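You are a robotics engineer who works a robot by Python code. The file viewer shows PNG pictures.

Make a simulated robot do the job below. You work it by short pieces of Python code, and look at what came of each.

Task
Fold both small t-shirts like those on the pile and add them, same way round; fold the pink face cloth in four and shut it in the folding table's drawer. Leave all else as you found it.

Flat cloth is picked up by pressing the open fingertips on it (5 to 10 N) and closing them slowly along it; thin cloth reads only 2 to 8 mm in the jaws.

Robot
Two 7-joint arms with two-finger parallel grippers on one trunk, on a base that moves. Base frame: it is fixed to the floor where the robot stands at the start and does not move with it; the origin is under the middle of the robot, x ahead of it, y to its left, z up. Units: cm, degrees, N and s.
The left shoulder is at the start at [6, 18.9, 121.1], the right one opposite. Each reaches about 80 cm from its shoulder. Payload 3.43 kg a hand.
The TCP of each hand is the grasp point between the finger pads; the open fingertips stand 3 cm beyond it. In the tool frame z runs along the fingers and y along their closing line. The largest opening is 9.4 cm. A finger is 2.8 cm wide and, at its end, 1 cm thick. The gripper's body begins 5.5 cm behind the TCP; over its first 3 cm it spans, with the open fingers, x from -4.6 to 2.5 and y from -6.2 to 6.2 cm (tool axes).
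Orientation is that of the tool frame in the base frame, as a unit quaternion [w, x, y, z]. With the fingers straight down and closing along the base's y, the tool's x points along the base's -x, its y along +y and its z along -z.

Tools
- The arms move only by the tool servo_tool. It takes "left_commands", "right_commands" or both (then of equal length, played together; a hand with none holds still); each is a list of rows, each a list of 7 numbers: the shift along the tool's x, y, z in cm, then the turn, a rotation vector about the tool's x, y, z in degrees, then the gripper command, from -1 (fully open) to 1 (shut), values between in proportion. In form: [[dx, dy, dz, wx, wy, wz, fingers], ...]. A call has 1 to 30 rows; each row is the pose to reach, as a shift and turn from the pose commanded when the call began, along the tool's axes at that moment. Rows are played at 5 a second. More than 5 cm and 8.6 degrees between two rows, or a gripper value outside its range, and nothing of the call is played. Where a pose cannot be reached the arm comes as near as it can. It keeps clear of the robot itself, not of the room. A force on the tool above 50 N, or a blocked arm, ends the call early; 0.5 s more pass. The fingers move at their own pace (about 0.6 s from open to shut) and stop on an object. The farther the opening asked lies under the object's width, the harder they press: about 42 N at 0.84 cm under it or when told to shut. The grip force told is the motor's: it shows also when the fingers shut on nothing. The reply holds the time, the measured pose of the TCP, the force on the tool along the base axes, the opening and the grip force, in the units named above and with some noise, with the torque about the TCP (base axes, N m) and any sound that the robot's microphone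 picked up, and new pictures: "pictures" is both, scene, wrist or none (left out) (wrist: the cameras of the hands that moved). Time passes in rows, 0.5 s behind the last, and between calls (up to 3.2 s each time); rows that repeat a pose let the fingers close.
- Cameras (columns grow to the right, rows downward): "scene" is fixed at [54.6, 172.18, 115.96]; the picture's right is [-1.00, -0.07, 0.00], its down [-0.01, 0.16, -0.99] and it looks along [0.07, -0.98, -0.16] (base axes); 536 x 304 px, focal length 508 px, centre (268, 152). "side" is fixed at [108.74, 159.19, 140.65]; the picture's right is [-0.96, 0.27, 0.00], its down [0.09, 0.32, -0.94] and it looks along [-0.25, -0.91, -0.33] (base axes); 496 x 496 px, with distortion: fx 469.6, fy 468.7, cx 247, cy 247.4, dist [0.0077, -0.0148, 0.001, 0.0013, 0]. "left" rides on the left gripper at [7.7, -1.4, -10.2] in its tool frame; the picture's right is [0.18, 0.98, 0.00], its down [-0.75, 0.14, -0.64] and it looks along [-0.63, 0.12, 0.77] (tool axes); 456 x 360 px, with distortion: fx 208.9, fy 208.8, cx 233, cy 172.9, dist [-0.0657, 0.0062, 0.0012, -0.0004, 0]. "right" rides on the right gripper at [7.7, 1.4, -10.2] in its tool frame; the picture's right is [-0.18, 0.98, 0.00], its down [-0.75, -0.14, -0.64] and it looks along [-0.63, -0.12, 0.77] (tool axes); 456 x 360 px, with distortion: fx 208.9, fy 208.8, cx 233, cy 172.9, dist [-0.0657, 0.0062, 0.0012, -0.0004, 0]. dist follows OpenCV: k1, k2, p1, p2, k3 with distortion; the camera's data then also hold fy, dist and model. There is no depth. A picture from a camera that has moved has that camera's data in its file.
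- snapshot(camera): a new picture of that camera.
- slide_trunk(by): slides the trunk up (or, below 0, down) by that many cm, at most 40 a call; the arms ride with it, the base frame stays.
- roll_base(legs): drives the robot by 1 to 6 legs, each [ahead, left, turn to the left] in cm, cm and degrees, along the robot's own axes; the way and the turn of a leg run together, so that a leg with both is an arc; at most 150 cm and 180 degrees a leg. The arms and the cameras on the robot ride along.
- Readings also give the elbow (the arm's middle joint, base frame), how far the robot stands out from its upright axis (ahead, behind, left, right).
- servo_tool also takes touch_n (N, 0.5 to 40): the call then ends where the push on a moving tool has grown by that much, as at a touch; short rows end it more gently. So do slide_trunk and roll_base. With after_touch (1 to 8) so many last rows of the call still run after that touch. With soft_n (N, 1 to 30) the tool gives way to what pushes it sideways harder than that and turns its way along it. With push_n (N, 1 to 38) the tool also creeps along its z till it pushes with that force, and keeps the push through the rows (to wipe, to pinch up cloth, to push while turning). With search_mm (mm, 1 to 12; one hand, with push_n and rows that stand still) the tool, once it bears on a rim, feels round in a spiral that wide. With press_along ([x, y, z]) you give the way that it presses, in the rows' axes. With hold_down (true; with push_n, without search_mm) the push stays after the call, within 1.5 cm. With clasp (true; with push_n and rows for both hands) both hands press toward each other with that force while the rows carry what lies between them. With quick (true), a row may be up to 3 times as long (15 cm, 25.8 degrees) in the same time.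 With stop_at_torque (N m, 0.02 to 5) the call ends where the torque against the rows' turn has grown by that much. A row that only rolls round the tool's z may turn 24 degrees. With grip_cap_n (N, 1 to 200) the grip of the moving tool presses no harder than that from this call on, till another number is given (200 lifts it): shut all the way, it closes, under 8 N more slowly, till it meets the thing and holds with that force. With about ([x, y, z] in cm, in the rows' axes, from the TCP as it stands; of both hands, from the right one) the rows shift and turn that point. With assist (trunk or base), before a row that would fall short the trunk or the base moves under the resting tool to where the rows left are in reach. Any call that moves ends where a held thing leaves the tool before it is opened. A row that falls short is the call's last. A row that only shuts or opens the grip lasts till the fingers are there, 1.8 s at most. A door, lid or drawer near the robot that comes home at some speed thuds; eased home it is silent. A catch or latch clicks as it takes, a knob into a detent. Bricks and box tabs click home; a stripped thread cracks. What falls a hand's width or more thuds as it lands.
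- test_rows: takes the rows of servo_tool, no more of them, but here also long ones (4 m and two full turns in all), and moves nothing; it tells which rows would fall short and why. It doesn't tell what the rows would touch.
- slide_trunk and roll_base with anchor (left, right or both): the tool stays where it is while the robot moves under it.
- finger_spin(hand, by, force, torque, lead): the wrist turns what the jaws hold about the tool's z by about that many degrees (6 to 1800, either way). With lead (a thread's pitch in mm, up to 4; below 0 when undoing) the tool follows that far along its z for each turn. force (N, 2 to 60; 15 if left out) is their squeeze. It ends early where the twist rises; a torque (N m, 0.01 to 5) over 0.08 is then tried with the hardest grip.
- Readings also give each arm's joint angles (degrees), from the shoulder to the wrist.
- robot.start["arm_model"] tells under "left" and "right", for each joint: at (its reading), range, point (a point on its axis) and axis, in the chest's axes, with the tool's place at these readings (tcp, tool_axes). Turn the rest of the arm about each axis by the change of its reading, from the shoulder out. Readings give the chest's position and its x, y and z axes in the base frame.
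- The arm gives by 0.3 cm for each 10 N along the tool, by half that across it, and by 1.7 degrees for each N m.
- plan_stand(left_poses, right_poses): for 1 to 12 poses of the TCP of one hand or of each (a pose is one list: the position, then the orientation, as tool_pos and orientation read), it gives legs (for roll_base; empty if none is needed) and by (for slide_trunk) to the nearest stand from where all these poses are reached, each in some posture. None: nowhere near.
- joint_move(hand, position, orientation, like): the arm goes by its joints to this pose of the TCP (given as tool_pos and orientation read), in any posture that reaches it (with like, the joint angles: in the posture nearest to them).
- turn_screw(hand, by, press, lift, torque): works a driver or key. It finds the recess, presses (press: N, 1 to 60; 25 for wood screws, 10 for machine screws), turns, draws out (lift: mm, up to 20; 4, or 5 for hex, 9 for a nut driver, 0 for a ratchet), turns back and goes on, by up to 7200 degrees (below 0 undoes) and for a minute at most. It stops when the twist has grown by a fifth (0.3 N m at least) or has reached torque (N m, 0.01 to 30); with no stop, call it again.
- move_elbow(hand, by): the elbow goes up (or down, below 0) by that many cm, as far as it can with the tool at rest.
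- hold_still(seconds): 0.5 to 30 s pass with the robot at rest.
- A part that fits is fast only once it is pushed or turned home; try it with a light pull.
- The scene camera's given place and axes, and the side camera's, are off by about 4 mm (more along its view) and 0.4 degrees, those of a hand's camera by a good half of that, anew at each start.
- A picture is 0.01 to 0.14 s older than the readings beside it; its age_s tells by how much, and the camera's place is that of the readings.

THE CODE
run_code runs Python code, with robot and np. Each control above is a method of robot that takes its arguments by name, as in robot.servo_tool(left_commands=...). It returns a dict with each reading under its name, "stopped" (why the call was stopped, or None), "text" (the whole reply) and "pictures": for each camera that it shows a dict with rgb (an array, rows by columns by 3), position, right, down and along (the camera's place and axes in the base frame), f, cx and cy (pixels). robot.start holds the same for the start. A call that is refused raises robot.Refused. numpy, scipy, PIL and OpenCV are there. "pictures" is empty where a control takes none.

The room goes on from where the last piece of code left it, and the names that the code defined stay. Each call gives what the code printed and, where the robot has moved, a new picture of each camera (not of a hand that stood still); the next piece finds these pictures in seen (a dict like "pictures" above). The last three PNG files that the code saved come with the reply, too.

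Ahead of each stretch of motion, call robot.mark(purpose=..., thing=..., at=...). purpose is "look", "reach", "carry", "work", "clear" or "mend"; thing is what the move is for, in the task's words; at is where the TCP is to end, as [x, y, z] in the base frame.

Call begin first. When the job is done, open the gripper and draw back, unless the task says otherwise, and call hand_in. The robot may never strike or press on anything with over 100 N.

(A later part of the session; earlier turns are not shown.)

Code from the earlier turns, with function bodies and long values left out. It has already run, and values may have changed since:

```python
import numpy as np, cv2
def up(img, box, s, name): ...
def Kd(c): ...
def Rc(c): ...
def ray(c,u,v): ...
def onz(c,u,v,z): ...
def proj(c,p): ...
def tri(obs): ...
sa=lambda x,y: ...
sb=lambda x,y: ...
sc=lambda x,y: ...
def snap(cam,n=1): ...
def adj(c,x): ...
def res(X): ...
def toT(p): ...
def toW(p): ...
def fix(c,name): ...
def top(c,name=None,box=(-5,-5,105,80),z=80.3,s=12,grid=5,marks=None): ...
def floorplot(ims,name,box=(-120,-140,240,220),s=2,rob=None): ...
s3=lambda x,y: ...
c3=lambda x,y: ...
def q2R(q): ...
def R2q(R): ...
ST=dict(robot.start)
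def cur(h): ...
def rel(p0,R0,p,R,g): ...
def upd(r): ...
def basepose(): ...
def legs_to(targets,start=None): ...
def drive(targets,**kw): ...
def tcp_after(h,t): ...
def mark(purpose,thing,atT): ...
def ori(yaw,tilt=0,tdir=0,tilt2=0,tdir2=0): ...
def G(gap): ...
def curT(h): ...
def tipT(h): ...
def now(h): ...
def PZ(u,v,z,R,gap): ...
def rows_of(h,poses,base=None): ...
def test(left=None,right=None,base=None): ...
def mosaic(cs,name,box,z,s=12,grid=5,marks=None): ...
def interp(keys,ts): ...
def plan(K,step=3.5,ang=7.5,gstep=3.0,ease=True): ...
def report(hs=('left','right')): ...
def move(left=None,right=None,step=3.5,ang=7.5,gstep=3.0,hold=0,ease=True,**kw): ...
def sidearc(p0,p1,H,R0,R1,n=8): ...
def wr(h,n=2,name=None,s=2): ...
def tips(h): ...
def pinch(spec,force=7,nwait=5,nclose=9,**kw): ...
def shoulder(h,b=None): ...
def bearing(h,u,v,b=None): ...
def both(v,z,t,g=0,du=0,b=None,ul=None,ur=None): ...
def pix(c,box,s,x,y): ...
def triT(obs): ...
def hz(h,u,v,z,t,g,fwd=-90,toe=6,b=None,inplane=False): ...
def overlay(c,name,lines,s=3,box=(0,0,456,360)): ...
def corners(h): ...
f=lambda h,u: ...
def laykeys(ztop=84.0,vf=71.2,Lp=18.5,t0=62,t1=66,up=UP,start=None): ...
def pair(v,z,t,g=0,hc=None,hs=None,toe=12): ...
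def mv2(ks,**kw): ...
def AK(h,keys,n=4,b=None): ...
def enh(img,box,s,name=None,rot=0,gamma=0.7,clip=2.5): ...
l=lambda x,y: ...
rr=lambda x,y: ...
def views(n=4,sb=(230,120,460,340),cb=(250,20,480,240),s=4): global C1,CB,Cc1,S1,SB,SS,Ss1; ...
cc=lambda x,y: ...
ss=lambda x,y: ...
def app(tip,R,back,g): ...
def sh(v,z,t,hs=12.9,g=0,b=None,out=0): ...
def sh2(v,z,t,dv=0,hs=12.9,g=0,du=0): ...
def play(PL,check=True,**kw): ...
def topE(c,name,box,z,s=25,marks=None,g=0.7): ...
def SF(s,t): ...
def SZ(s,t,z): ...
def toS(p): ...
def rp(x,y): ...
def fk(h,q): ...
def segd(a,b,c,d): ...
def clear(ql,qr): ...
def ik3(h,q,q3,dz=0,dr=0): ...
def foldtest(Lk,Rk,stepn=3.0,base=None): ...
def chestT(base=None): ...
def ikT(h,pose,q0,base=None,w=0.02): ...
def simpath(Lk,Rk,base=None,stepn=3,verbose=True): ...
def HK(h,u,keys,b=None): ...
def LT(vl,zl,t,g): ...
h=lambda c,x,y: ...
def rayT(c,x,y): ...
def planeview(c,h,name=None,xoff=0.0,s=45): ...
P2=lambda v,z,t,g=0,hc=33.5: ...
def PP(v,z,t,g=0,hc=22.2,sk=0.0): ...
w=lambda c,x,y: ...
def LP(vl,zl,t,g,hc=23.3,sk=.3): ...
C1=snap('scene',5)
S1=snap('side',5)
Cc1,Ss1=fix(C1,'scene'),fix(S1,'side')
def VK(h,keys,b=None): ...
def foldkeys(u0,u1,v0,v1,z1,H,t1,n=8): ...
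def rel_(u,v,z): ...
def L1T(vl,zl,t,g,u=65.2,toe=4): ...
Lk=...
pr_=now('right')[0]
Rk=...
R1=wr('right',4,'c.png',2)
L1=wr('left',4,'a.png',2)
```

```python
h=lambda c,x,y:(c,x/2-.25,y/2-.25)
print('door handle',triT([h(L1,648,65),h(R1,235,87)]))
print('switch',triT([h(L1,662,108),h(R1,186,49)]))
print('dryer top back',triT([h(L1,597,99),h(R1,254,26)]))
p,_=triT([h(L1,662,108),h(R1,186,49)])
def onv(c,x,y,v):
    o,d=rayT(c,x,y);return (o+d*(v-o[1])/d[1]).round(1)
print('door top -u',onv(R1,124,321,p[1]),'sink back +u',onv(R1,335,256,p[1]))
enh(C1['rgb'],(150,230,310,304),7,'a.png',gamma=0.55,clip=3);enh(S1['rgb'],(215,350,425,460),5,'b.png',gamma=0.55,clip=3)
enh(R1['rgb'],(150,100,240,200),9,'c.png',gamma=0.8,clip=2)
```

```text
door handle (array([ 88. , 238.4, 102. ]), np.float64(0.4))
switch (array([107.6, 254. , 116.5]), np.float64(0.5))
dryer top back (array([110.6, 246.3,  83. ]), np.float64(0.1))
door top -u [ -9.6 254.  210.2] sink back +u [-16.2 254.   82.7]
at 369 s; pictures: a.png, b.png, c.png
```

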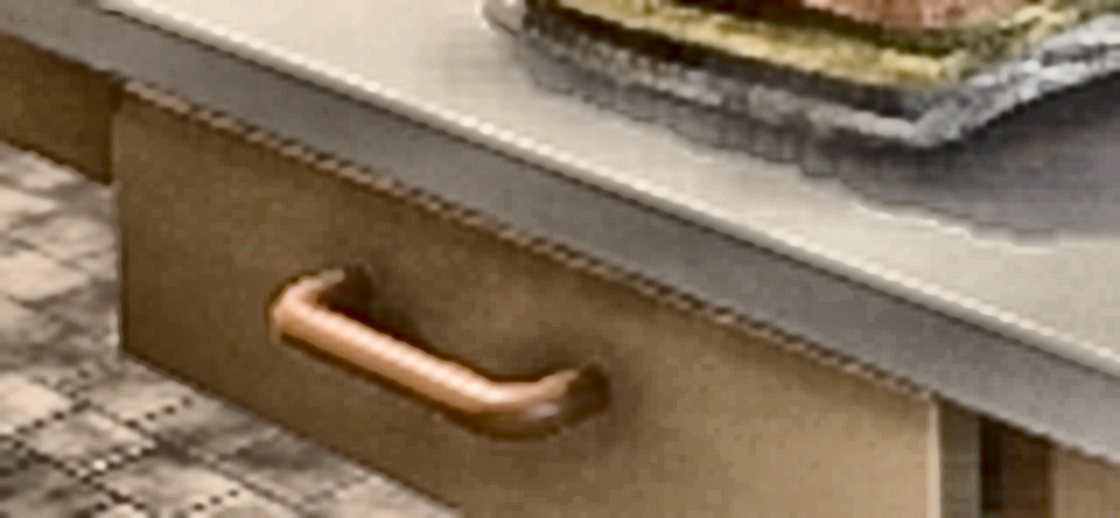

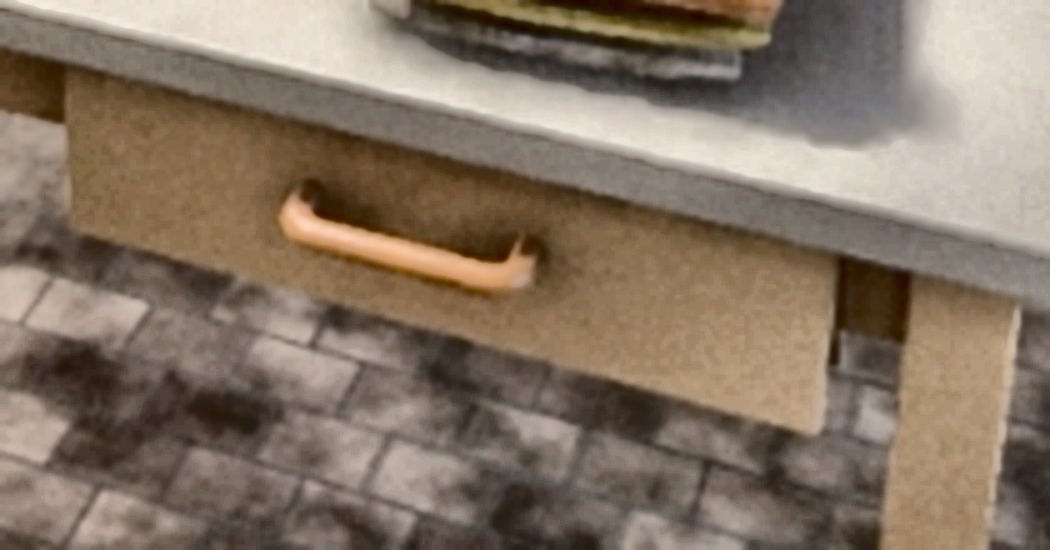

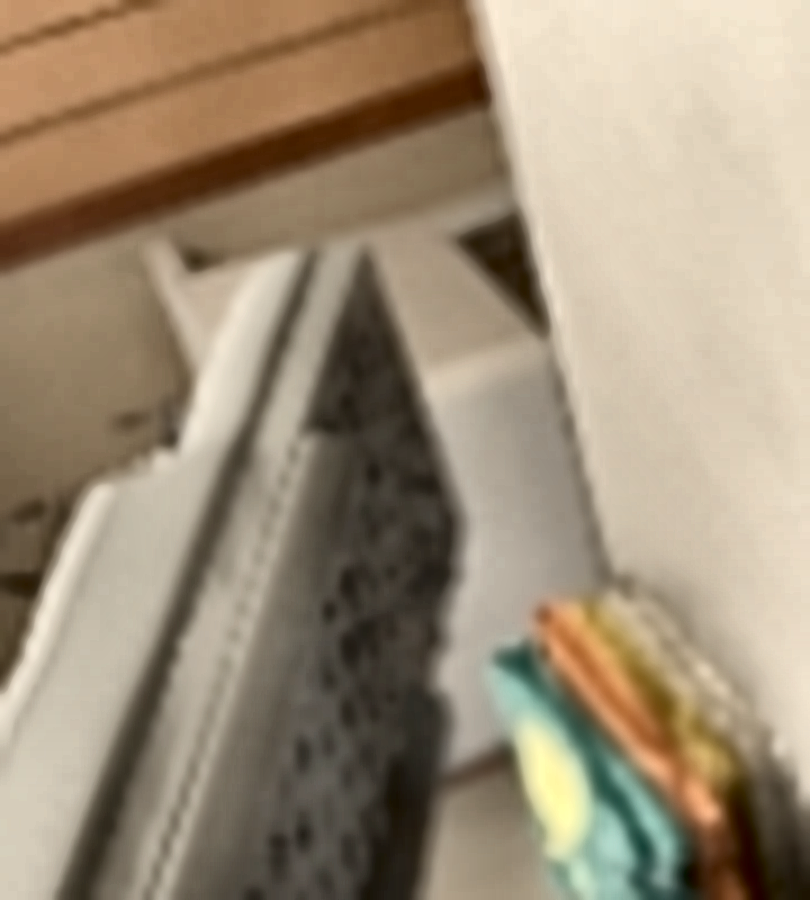

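```python
bc=(150,230,310,304);bs=(215,350,425,460)
for nm,a,b_ in (('mount+',(355,283),(308,192)),('mount-',(592,385),(527,250)),('bend+',(292,316),(295,223)),('bend-',(503,409),(500,277)),('top+',(122,88),(68,68)),('bot+',(122,352),(72,230)),('top-',(935,400),(838,258))):
    print(nm,triT([pix(Cc1,bc,7,*a),pix(Ss1,bs,5,*b_)]))
```

```text
mount+ (array([32.9, 73.2, 73.2]), np.float64(0.4))
mount- (array([22.4, 73. , 73. ]), np.float64(0.4))
bend+ (array([32.6, 75.7, 73.1]), np.float64(0.2))
bend- (array([22.9, 75.8, 73.2]), np.float64(0.2))
top+ (array([45.6, 72.5, 76.2]), np.float64(0.2))
bot+ (array([45.2, 73.1, 67.3]), np.float64(0.1))
top- (array([ 9. , 73.3, 76.8]), np.float64(0.3))
at 369 s; pictures: none, as the robot has not moved
```

```python
nb=(31,150,-90)
def HR(v,g,u=27.7,z=73.0,t=76,toe=10): return hz('right',u,v,z,t,g,fwd=-90,toe=toe)
def HL(u,v,z,t,g,toe=18): return hz('left',u,v,z,t,g,fwd=-90,toe=toe)
for dz in (-18,-22,-26):
    b=nb+(dz,)
    Rk=[HR(84,5),HR(74.4,5),HR(74.4,0),HR(88,0),HR(101,0),HR(101,0),HR(101,0),HR(101,0)]
    Lk=[HL(48,95,92,60,0)]*5+[HL(33,78,84,45,0),HL(33,77,78,42,0),HL(35,83,70.5,42,0)]
    print(dz,test(left=Lk,right=Rk,base=b)[:300])
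    print(np.round(simpath(Lk,Rk,base=b,stepn=6,verbose=(dz==-22)),1))
```

```text
-18 every row is in reach
[ 6.1  5.6  5.4  5.3  5.4  5.7  6.1  6.6  7.1  7.7  8.5  9.5 10.7 12.1
 13.6 15.4 17.3 19.5 22.  24.7 26.6 27.7 28.6 28.3 27.7 27.6 27.6 27.9
 28.8 29.1 29.  28.1 25.7 24.1 23.  20.6 19.3 18.9 17.6]
-22 left hand would fall short: row 6 (row 6: the arm can't take that pose from this posture; short by 2.0 cm and 1.0 degrees; another posture of the arm reaches the last pose; with assist the robot looks for a place from which the rows are in reach)
[   6.   83.  -12.   21. -164.  -29. -111.] 82.0 [ -24.   87.  -12.   20. -121.  -22.  -54.] 95.9 5.9
[   5.   83.  -12.   20. -164.  -33.  -92.] 78.4 [ -24.   88.  -12.   20. -116.  -23.  -48.] 90.9 5.5
[   5.   83.  -12.   20. -162.  -35.  -75.] 74.7 [ -23.   88.  -12.   20. -111.  -24.  -44.] 85.7 5.2
[   7.   83.  -12.   20. -145.  -38.  -61.] 70.7 [ -23.   89.  -12.   20. -108.  -24.  -40.] 80.6 5.1
[   8.   84.  -12.   20. -134.  -40.  -50.] 66.4 [ -22.   89.  -12.   20. -105.  -25.  -37.] 75.4 5.3
[   9.   84.  -12.   20. -126.  -42.  -42.] 61.9 [ -21.   90.  -12.   20. -103.  -25.  -34.] 70.1 5.6
[  10.   85.  -12.   20. -121.  -44.  -35.] 57.3 [ -21.   91.  -12.   20. -101.  -25.  -32.] 64.9 6.1
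[  10.   85.  -12.   20. -117.  -45.  -29.] 52.6 [ -20.   91.  -12.   20. -100.  -25.  -30.] 59.7 6.5
[  11.   85.  -12.   20. -115.  -47.  -24.] 47.8 [-20.  92. -12.  20. -98. -25. -28.] 54.4 7.1
[  11.   86.  -12.   20. -114.  -49.  -20.] 43.0 [-19.  93. -12.  20. -97. -26. -26.] 49.2 7.7
[  12.   86.  -12.   20. -113.  -50.  -17.] 38.2 [-18.  94. -12.  20. -96. -26. -25.] 44.0 8.5
[  13.   86.  -12.   20. -112.  -52.  -13.] 33.4 [-18.  95. -12.  20. -95. -26. -23.] 38.9 9.5
[  13.   86.  -12.   20. -112.  -54.  -10.] 28.5 [-17.  95. -12.  20. -94. -26. -22.] 33.8 10.8
[  14.   86.  -12.   20. -113.  -57.   -7.] 23.7 [-16.  97. -12.  20. -92. -26. -21.] 28.7 12.1
[  14.   86.  -12.   20. -114.  -60.   -4.] 18.9 [-16.  98. -12.  20. -91. -26. -21.] 23.7 13.7
[  15.   86.  -12.   20. -115.  -62.   -0.] 14.1 [-15.  99. -12.  20. -89. -26. -20.] 18.8 15.5
[  16.   85.  -12.   20. -116.  -66.    3.] 9.3 [-14. 100. -12.  20. -87. -26. -21.] 13.9 17.5
[  16.   85.  -12.   20. -118.  -69.    7.] 4.6 [-13. 102. -12.  20. -84. -25. -22.] 9.2 19.8
[  17.   79.  -10.   27. -119.  -70.    7.] 0.0 [-12. 104. -12.  20. -80. -25. -24.] 4.5 22.3
[  16.   50.    6.   64. -106.  -53.  -15.] 0.0 [-12. 106. -12.  19. -73. -25. -28.] 0.0 25.2
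[ 15.  35.  16.  81. -92. -45. -29.] 0.0 [-12.  76.  17.  44. -28. -36. -73.] 0.0 26.6
[ 13.  22.  25.  93. -76. -39. -43.] 0.0 [-14.  66.  27.  56. -12. -45. -85.] 0.0 27.7
[ 11.  10.  34. 102. -57. -36. -57.] 0.0 [-15.  60.  34.  64.  -0. -54. -91.] 0.0 28.6
[  8.   2.  40. 108. -42. -34. -67.] 0.0 [-16.  59.  36.  66.   7. -58. -92.] 0.0 28.5
[  8.   2.  40. 108. -42. -34. -67.] 0.0 [-14.  69.  27.  54.   5. -47. -93.] 0.0 27.7
[  8.   2.  40. 108. -42. -34. -67.] 0.0 [-13.  74.  23.  49.   5. -42. -93.] 0.0 27.6
[  8.   2.  40. 108. -42. -34. -67.] 0.0 [-13.  74.  23.  49.   5. -42. -93.] 0.0 27.6
[  8.   2.  40. 108. -42. -34. -67.] 0.0 [-15.  64.  32.  61.   6. -53. -92.] 0.0 28.0
[  8.   2.  40. 108. -42. -34. -67.] 0.0 [-17.  55.  39.  72.   8. -63. -92.] 0.0 29.1
[  8.   2.  40. 108. -42. -34. -67.] 0.0 [-20.  49.  46.  82.  11. -73. -91.] 0.0 29.2
[  8.   2.  40. 108. -42. -34. -67.] 0.0 [-25.  45.  52.  89.  14. -82. -88.] 0.0 29.4
[  5.   5.  40. 105. -40. -31. -67.] 0.0 [-28.  43.  56.  93.  18. -87. -86.] 0.0 28.5
[ -2.  14.  36.  95. -36. -23. -66.] 0.0 [-28.  43.  56.  93.  18. -87. -86.] 0.0 26.2
[ -7.  26.  29.  85. -38. -14. -59.] 0.0 [-28.  43.  56.  93.  18. -87. -86.] 0.0 24.6
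[-11.  46.   6.  84. -58.  -6. -37.] 0.0 [-28.  43.  56.  93.  18. -87. -86.] 0.0 23.3
[ -13.   63.   -8.   74. -155.   -8.   62.] 0.0 [-28.  43.  56.  93.  18. -87. -86.] 0.0 20.6
[ -13.   70.   -7.   69. -155.   -8.   61.] 0.0 [-28.  43.  56.  93.  18. -87. -86.] 0.0 19.8
[ -13.   48.   44.   42. -138.   -5.   45.] 0.0 [-28.  43.  56.  93.  18. -87. -86.] 0.0 19.5
[ -13.   44.   59.   32. -135.   -5.   41.] 0.0 [-28.  43.  56.  93.  18. -87. -86.] 0.0 17.6
[ 5.9  5.5  5.2  5.1  5.3  5.6  6.1  6.5  7.1  7.7  8.5  9.5 10.8 12.1
 13.7 15.5 17.5 19.8 22.3 25.2 26.6 27.7 28.6 28.5 27.7 27.6 27.6 28.
 29.1 29.2 29.4 28.5 26.2 24.6 23.3 20.6 19.8 19.5 17.6]
-26 every row is in reach
[ 5.9  5.4  5.1  5.   5.2  5.6  6.   6.5  7.1  7.7  8.6  9.6 10.8 12.2
 13.8 15.6 17.7 20.  22.6 25.2 26.6 27.7 28.6 29.  28.9 28.7 28.7 29.
 29.1 29.2 29.4 29.  26.9 26.  26.3 25.  23.9 19.5 17.6]
at 369 s; pictures: scene, side
```

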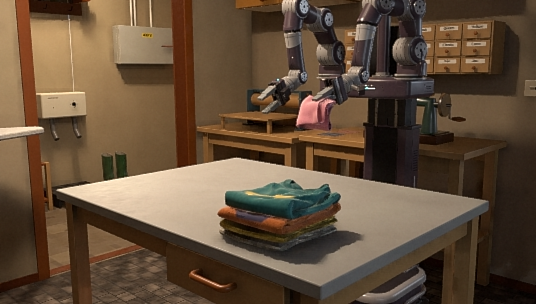

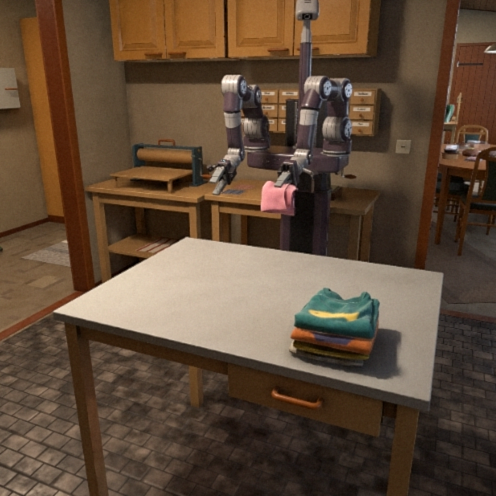

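```python
mark('carry','folded pink face cloth, round the table to the drawer',[39,96,106])
drive([(22,-43,85),(-14,-35,70),(-37,2,35),(-35,85,-20),(0,125,-65),(31,148,-90)])
report()
R1=wr('right',3,'c.png',2);L1=wr('left',3,'a.png',2)
```

```text
base [ 31.9 147.5 -89.8] None
  left tip [ 40.36  94.98 103.93] dir [-0.13 -0.92 -0.38] gap 0.99 grip 37.1 F [ 0.6 -1.1  1.1] q [-17, 4, 70, 95, 9, -57, -92]
  right tip [ 12.48  97.82 100.97] dir [-0.02 -0.88 -0.47] gap 4.96 grip 0.1 F [ 0.2 -0.6 -0.1] q [0, 32, 31, 127, 1, -73, -93]
at 386 s; pictures: scene, right, left, side, c.png, a.png
```

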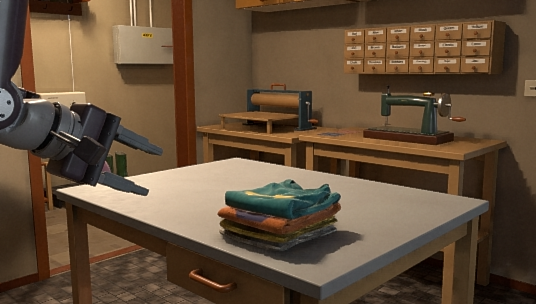

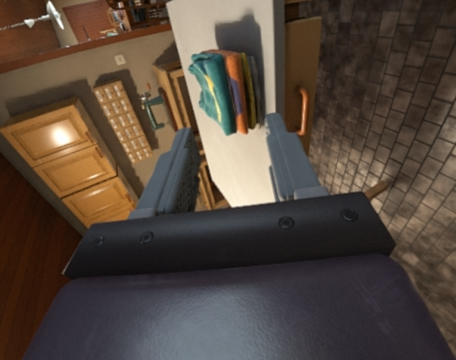

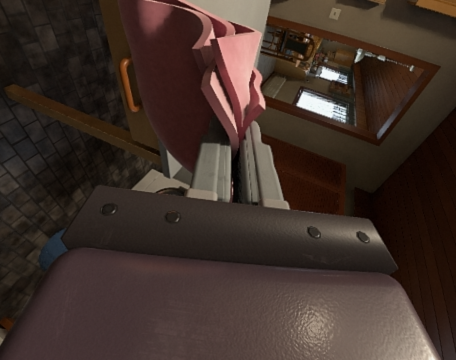

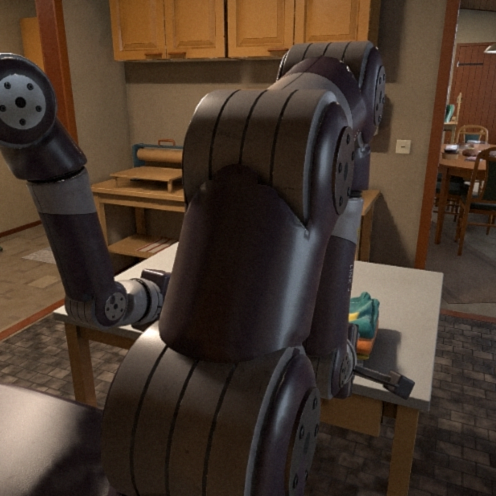

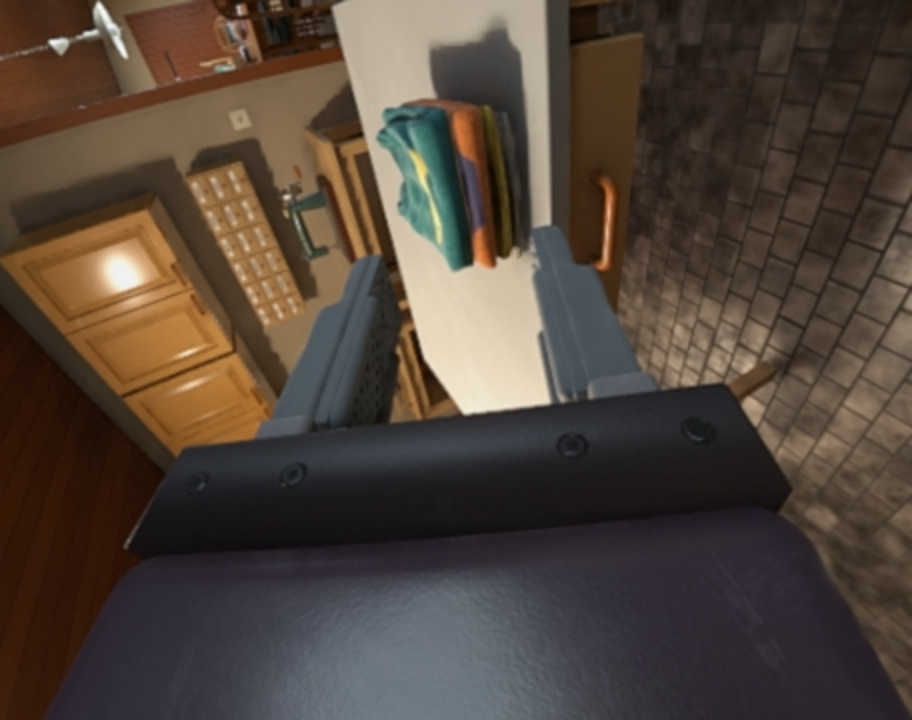

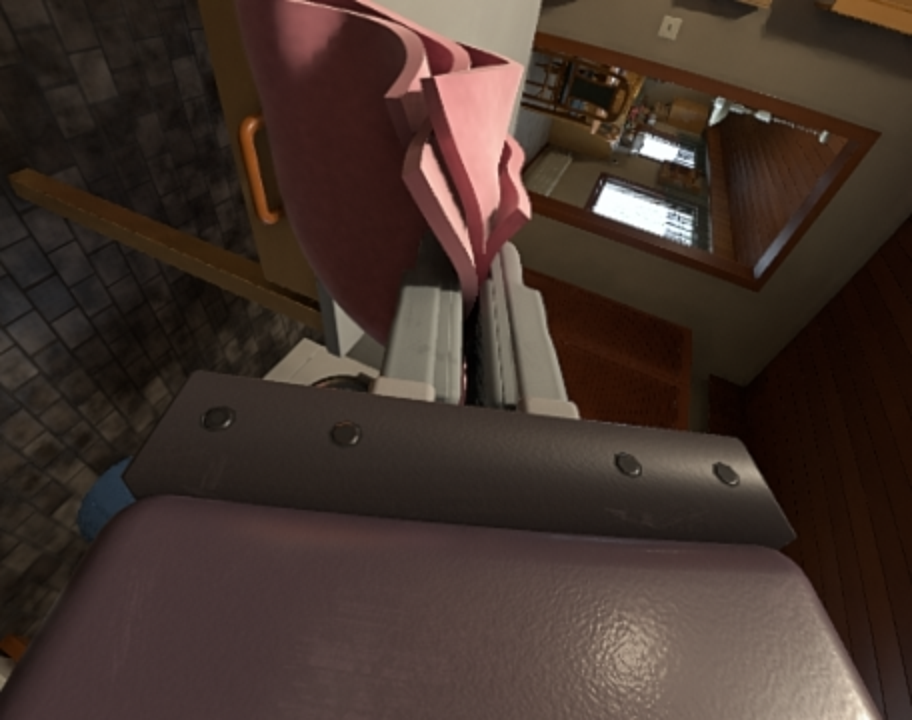

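```python
print('bend+',triT([h(L1,246,131),h(R1,606,262)]));print('bend-',triT([h(L1,267,214),h(R1,611,186)]))
mark('reach','drawer handle',[27.7,77.5,73.5])
r=upd(robot.slide_trunk(by=-22));print(r['stopped']);report()
def HLi(u,v,z,t,g,toe=None):
    br=bearing('left',u,v);return PZ(u,v,z,ori(br-90,t,br),g)
Rk=[HR(91,5,u=19,z=77,t=68,toe=5),HR(84,5,u=26.5,z=73.8,t=76),HR(80.5,5)]
Lk=[HLi(41,93.5,86,64,0),HLi(41.5,91.5,89.5,60,0),HLi(41.5,90.5,90.5,58,0)]
print(np.round(simpath(Lk,Rk,stepn=5,verbose=False),1))
move(left=Lk,right=Rk,step=3.5)
R1=wr('right',3,'c.png',2);L1=wr('left',3)
C1=snap('scene',4);Cc1=fix(C1,'scene');enh(C1['rgb'],(80,190,300,304),5,'a.png',gamma=0.6,clip=3)
```

```text
bend+ (array([31.8, 74.9, 71.9]), np.float64(0.5))
bend- (array([22.2, 74.7, 71.9]), np.float64(1.1))
None
  left tip [40.49 95.08 81.99] dir [-0.13 -0.92 -0.38] gap 0.99 grip 37.0 F [ 0.4 -1.3  0.8] q [-16, 3, 71, 95, 9, -57, -92]
  right tip [12.63 97.95 79.09] dir [-0.02 -0.89 -0.46] gap 4.96 grip 0.0 F [ 1.  -0.3 -0.3] q [0, 32, 32, 127, 1, -73, -93]
[27.2 25.2 23.6 22.7 21.9 21.5]
["left joints allow a turn about the tool's z of: [80.0, -260.0]", "right joints allow a turn about the tool's z of: [260.0, -80.0]", 'stops so far: 2']
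  left tip [41.45 90.53 90.47] dir [-0.15 -0.83 -0.53] gap 0.99 grip 37.1 F [ 0.5 -1.   0.6] q [-11, -3, 53, 95, 0, -24, -90]
  right tip [27.67 80.53 72.9 ] dir [ 0.17 -0.96 -0.24] gap 4.96 grip 0.0 F [ 0.7 -0.4 -0.3] q [-16, 65, 22, 81, 6, -64, -91]
at 392 s; pictures: scene, right, left, side, c.png, a.png
```

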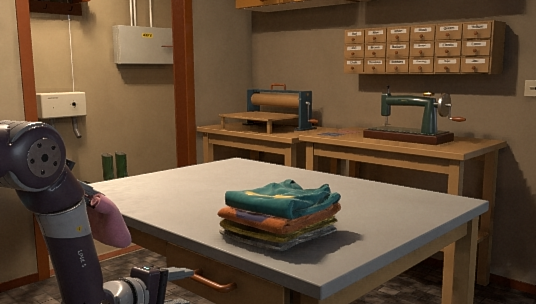

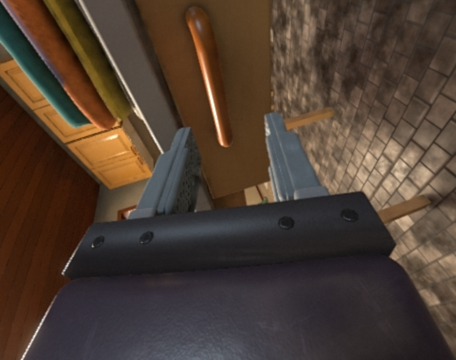

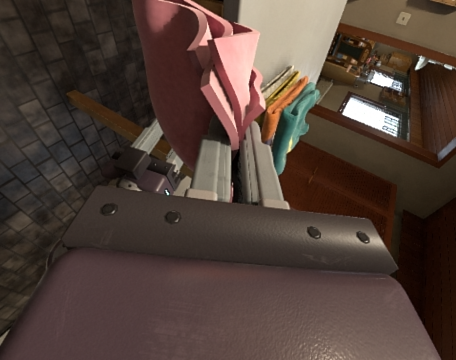

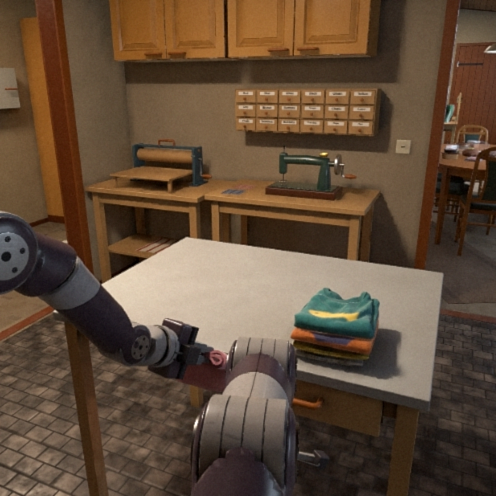

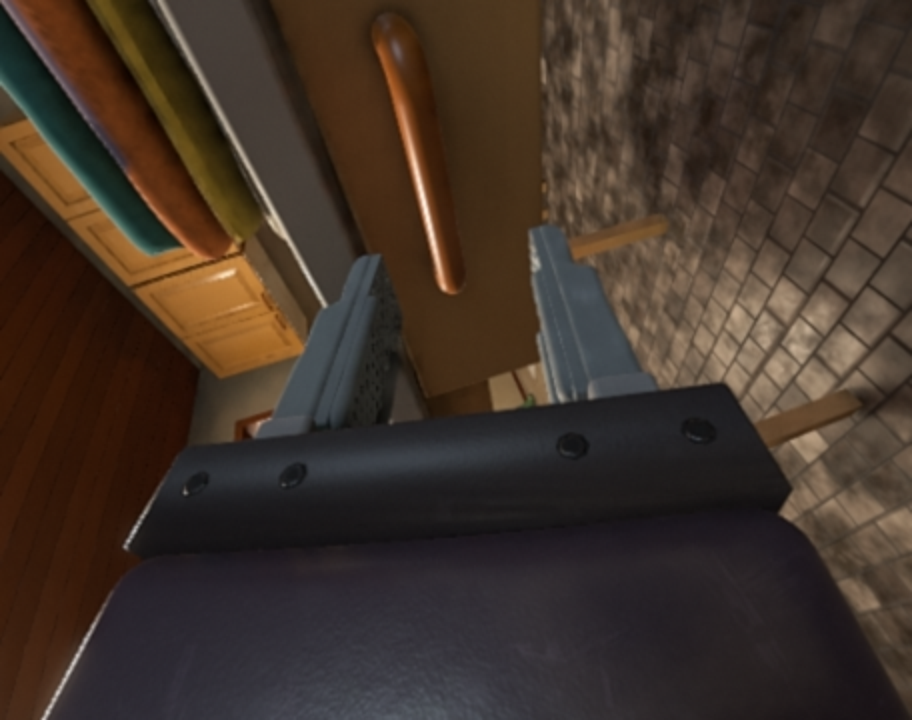

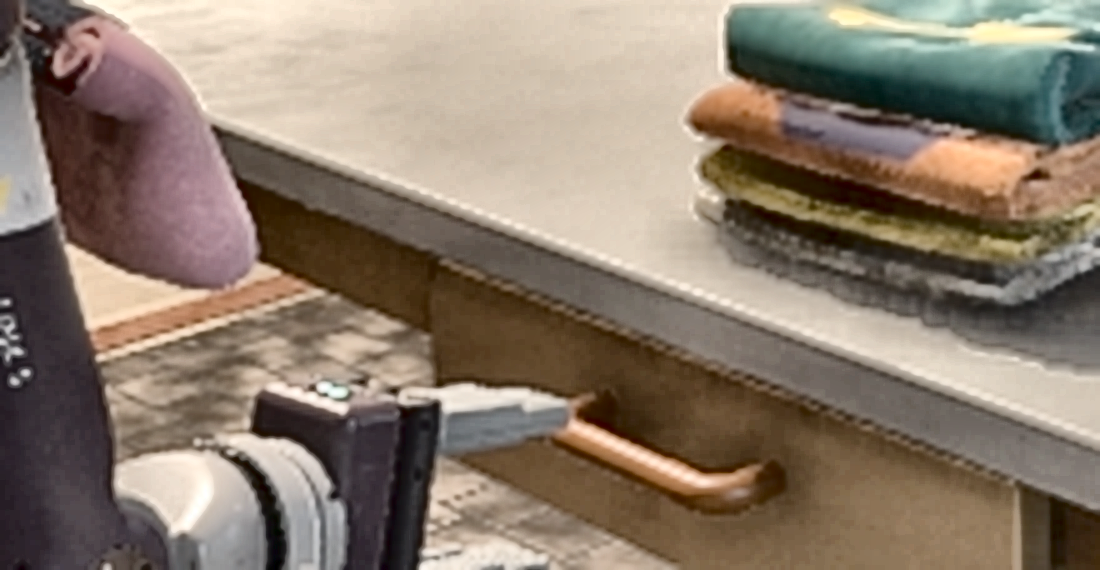

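```python
bc2=(80,190,300,304)
print('bend-',triT([h(R1,398,48),pix(Cc1,bc2,5,705,492)]))
for v in (74.8,75.3,75.8):
    print(v,onv(R1,398,48,v),onv(R1,425,165,v),onv(R1,451,279,v))
print('panel top',[onv(R1,330,140,v) for v in (72.5,73.2)],'bottom',[onv(R1,543,140,v) for v in (72.5,73.2)])
print('table top edge',[onv(R1,222,140,v) for v in (73.5,74.1)])
p,R=tipT('right');print(proj(Cc1,toW([p+R[:,1]*s*2.5 for s in (-1,1)])).round(1), (np.array([570,410])/5+[80,190]))
```

```text
bend- (array([21.2, 77.3, 73.6]), np.float64(7.1))
74.8 [21.4 74.8 72.9] [25.9 74.8 72.8] [32.3 74.8 72.8]
75.3 [21.3 75.3 72.9] [25.7 75.3 72.9] [31.9 75.3 72.9]
75.8 [21.2 75.8 73. ] [25.4 75.8 72.9] [31.5 75.8 72.9]
panel top [array([24.7, 72.5, 76.5]), array([24.4, 73.2, 76.4])] bottom [array([27.2, 72.5, 66.5]), array([26.9, 73.2, 66.8])]
table top edge [array([23.2, 73.5, 80.4]), array([23. , 74.1, 80.2])]
[[189.3 276.8]
 [185.8 302.3]] [194. 272.]
at 392 s; pictures: none, as the robot has not moved
```

```python
def HR(v,g,u=26.9,z=72.7,t=82,toe=10): return hz('right',u,v,z,t,g,fwd=-90,toe=toe)
move(right=[HR(77.5,4.0,z=72.8,t=80),HR(74.0,3.8)],step=2.0,touch_n=6)
R1=wr('right',2,'a.png',2)
move(right=[HR(74.0,0)],gstep=1.5,hold=3)
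R1=wr('right',2,'c.png',2)
```

```text
["right joints allow a turn about the tool's z of: [260.0, -80.0]", 'stops so far: 2']
  right tip [26.94 73.97 72.72] dir [ 0.17 -0.97 -0.14] gap 3.94 grip 0.1 F [ 0.9 -0.2 -0.1] q [-12, 77, 15, 64, 3, -58, -91]
["right joints allow a turn about the tool's z of: [260.0, -80.0]", 'stops so far: 2']
  right tip [26.92 74.44 72.46] dir [ 0.17 -0.98 -0.14] gap 1.44 grip 38.3 F [ 2.   8.3 -0.3] q [-12, 77, 15, 64, 3, -59, -90]
at 397 s; pictures: scene, right, side, a.png, c.png
```

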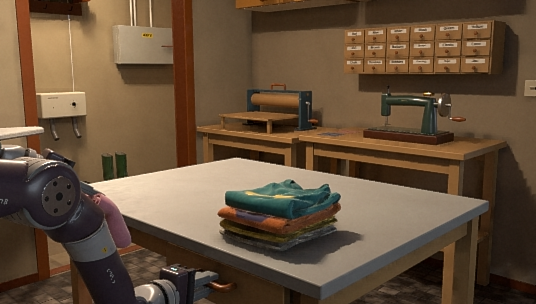

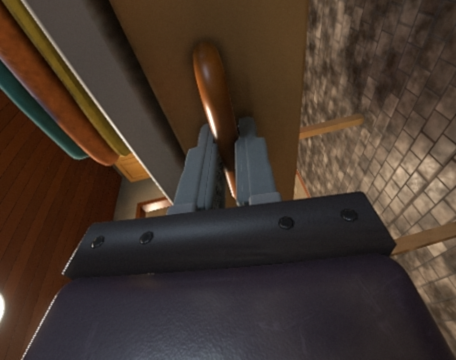

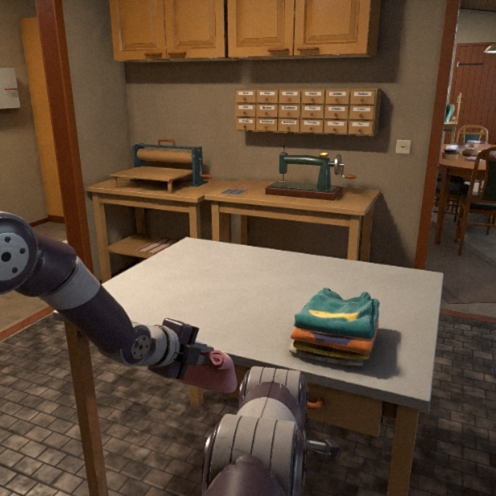

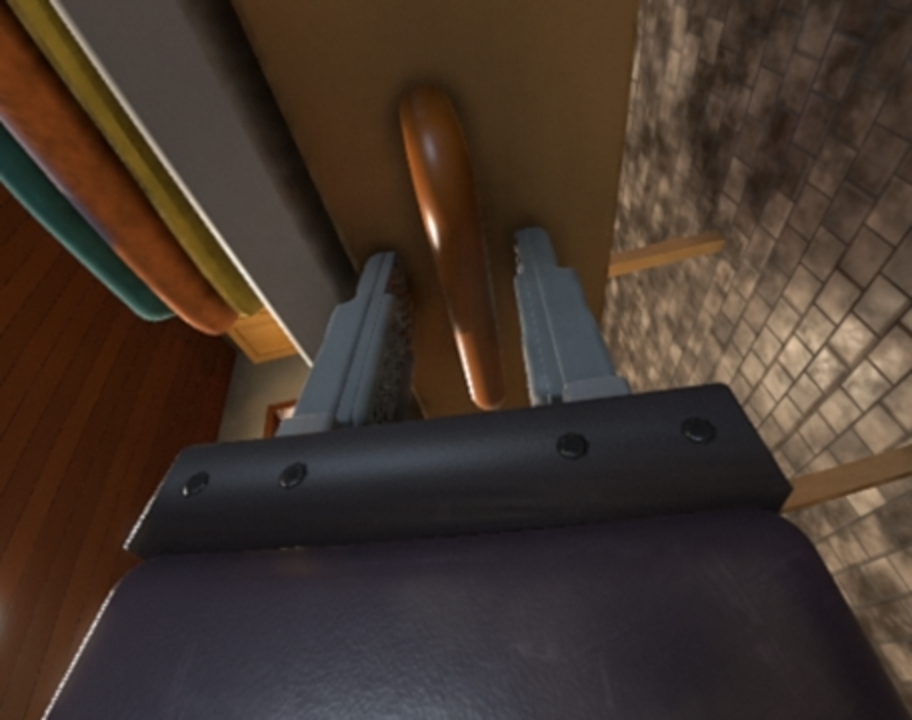

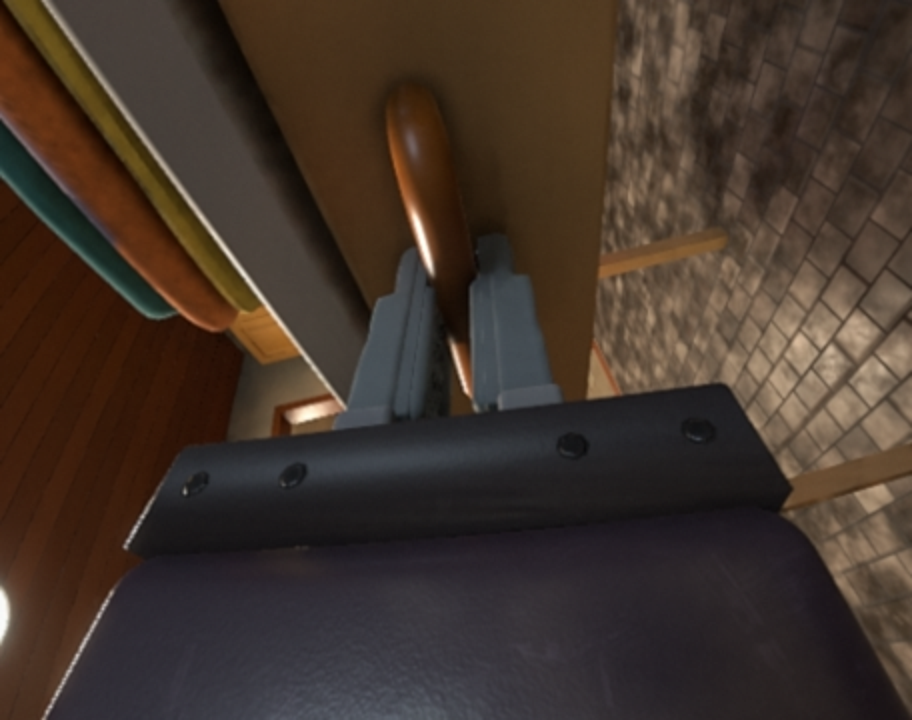

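```python
p,R=tipT('right')
mark('work','drawer, pull open',[26.9,103,73])
move(right=[(p+[0,18,0],R,0)],step=1.8,soft_n=6,touch_n=30)
R1=wr('right',3,'c.png',2);L1=wr('left',3,'b.png',2)
C1=snap('scene',4);Cc1=fix(C1,'scene');enh(C1['rgb'],(80,190,300,304),5,'a.png',gamma=0.6,clip=3)
```

```text
["right joints allow a turn about the tool's z of: [260.0, -80.0]", 'stops so far: 2']
  right tip [27.07 91.83 72.63] dir [ 0.16 -0.98 -0.13] gap 1.41 grip 37.6 F [ 5.  -3.2 -2. ] q [-21, 60, 36, 93, 12, -92, -87]
at 405 s; pictures: scene, right, side, c.png, b.png, a.png
```

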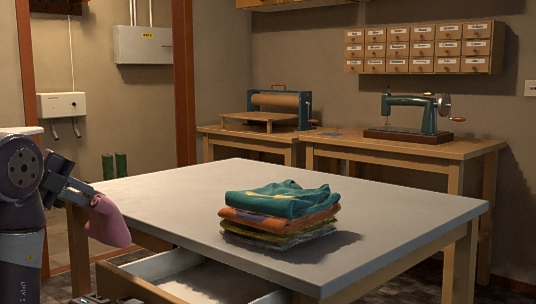

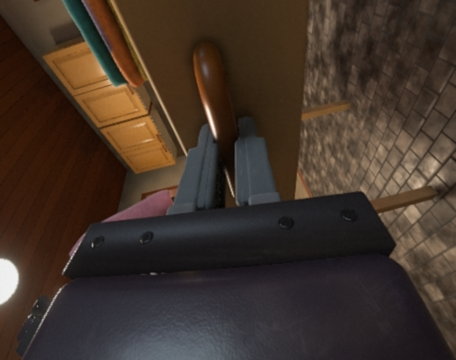

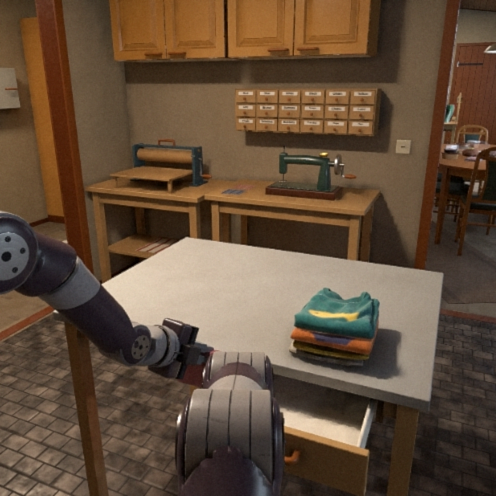

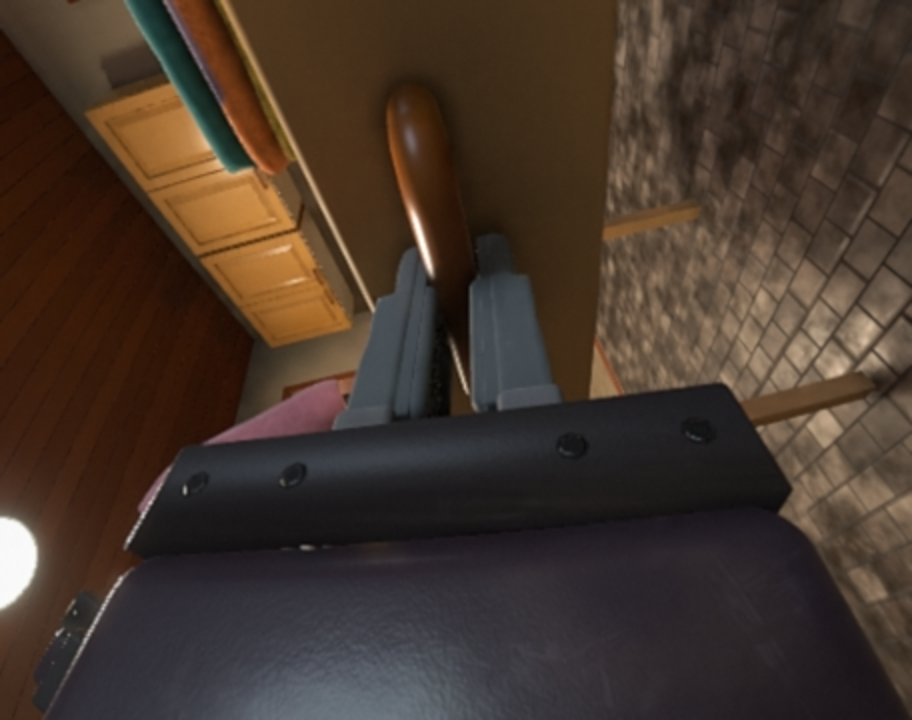

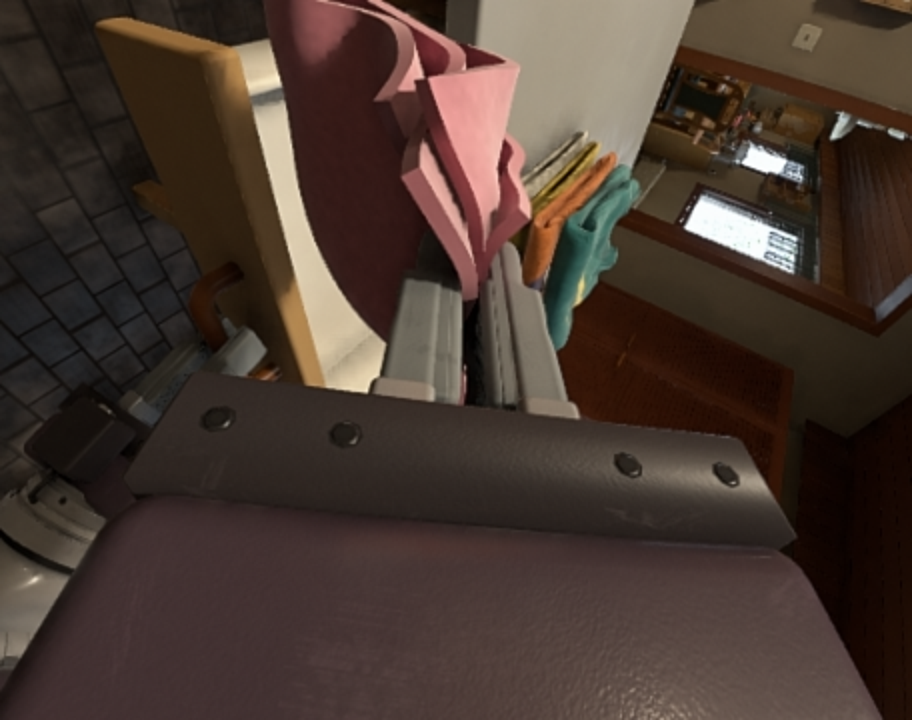

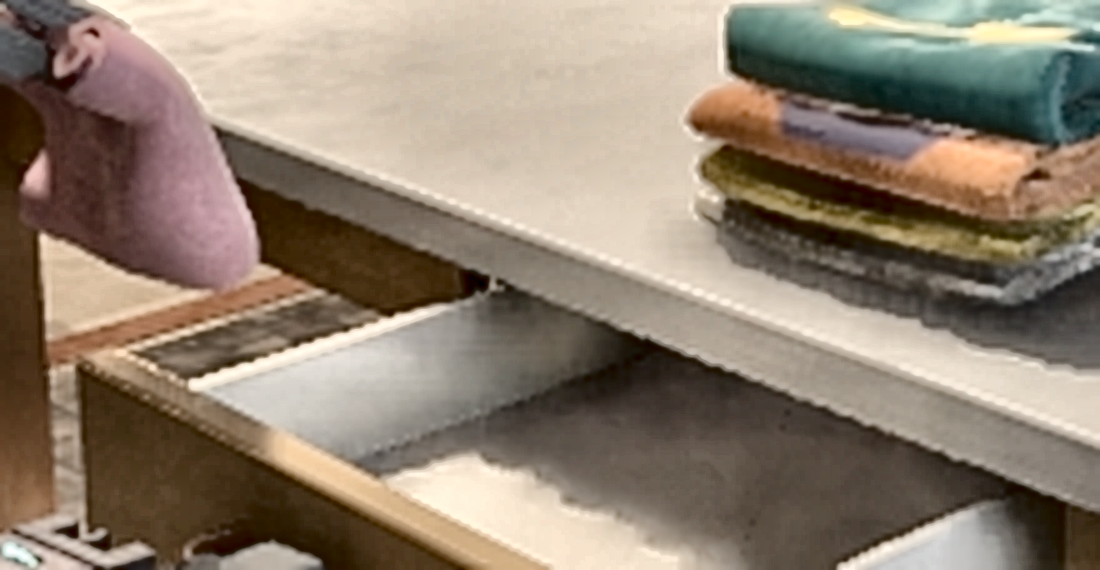

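```python
def sray(x,y):
    c,px,py=pix(Cc1,bc2,5,x,y);o=toT(c['position']);return o,toT(np.array(c['position'])+ray(c,px,py))-o
def sv(x,y,v): o,d=sray(x,y);return (o+d*(v-o[1])/d[1]).round(1)
def su(x,y,u): o,d=sray(x,y);return (o+d*(u-o[0])/d[0]).round(1)
print('panel corner front',sv(80,360,90.5),'panel back corner',su(125,348,45.7))
for v in (88.7,89): print('wall top at panel',sv(200,390,v))
u=sv(200,390,88.8)[0]
print('wall top far',su(495,294,u),'floor line',su(500,408,u),su(365,465,u),su(650,352,u))
p,R=tipT('right')
print(test(right=[(p+[0,d,0],R,0) for d in (2,4,6,8,10,12)]))
simpath([now('left')],[(p+[0,10,0],R,0)],stepn=4);print(toT(ST['chest position']))
```

```text
panel corner front [44.9 90.5 76.9] panel back corner [45.7 88.1 76.5]
wall top at panel [38.7 88.7 76.8]
wall top at panel [38.1 89.  77.1]
wall top far [38.5 74.4 77. ] floor line [38.5 74.4 71.7] [38.5 81.4 71.4] [38.5 65.8 71.9]
every row is in reach
[-11.  -3.  53.  95.   0. -24. -90.] 0.0 [-22.  59.  38.  95.  13. -94. -86.] 0.0 21.3
[-11.  -3.  53.  95.   0. -24. -90.] 0.0 [-25.  58.  41.  98.  16. -99. -84.] 0.0 20.4
[-11.  -3.  53.  95.   0. -24. -90.] 0.0 [ -29.   57.   45.  101.   21. -104.  -81.] 0.0 19.3
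[-11.  -3.  53.  95.   0. -24. -90.] 0.0 [ -32.   57.   46.  102.   23. -106.  -79.] 0.0 18.8
[ 31.97908197 147.19478045  99.95      ]
at 405 s; pictures: scene, side
```

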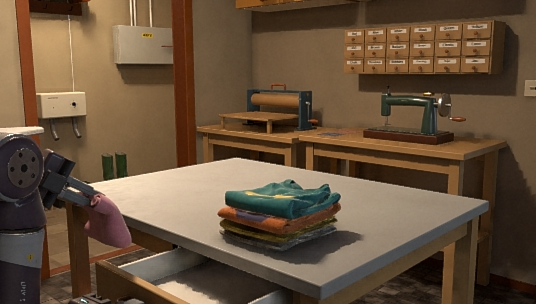

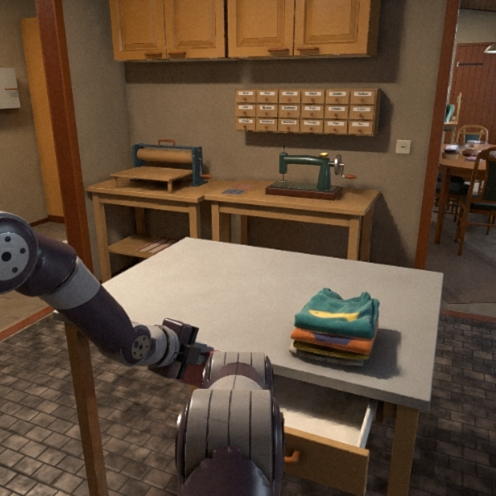

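```python
move(right=[(p+[0,9.5,0],R,0)],step=1.8,soft_n=5,touch_n=12)
L1=wr('left',3,'c.png',2)
C1=snap('scene',4);Cc1=fix(C1,'scene');enh(C1['rgb'],(80,190,300,304),5,'a.png',gamma=0.6,clip=3)
S1=snap('side',4);Ss1=fix(S1,'side');enh(S1['rgb'],(240,360,420,496),6,'b.png',gamma=0.6,clip=3)
```

```text
["right joints allow a turn about the tool's z of: [250.0, -90.0]", 'stops so far: 2']
  right tip [ 27.14 101.28  72.75] dir [ 0.15 -0.98 -0.12] gap 1.41 grip 37.2 F [ 2.9 -4.2  0.3] q [-32, 57, 46, 101, 24, -106, -79]
at 409 s; pictures: scene, right, side, c.png, a.png, b.png
```

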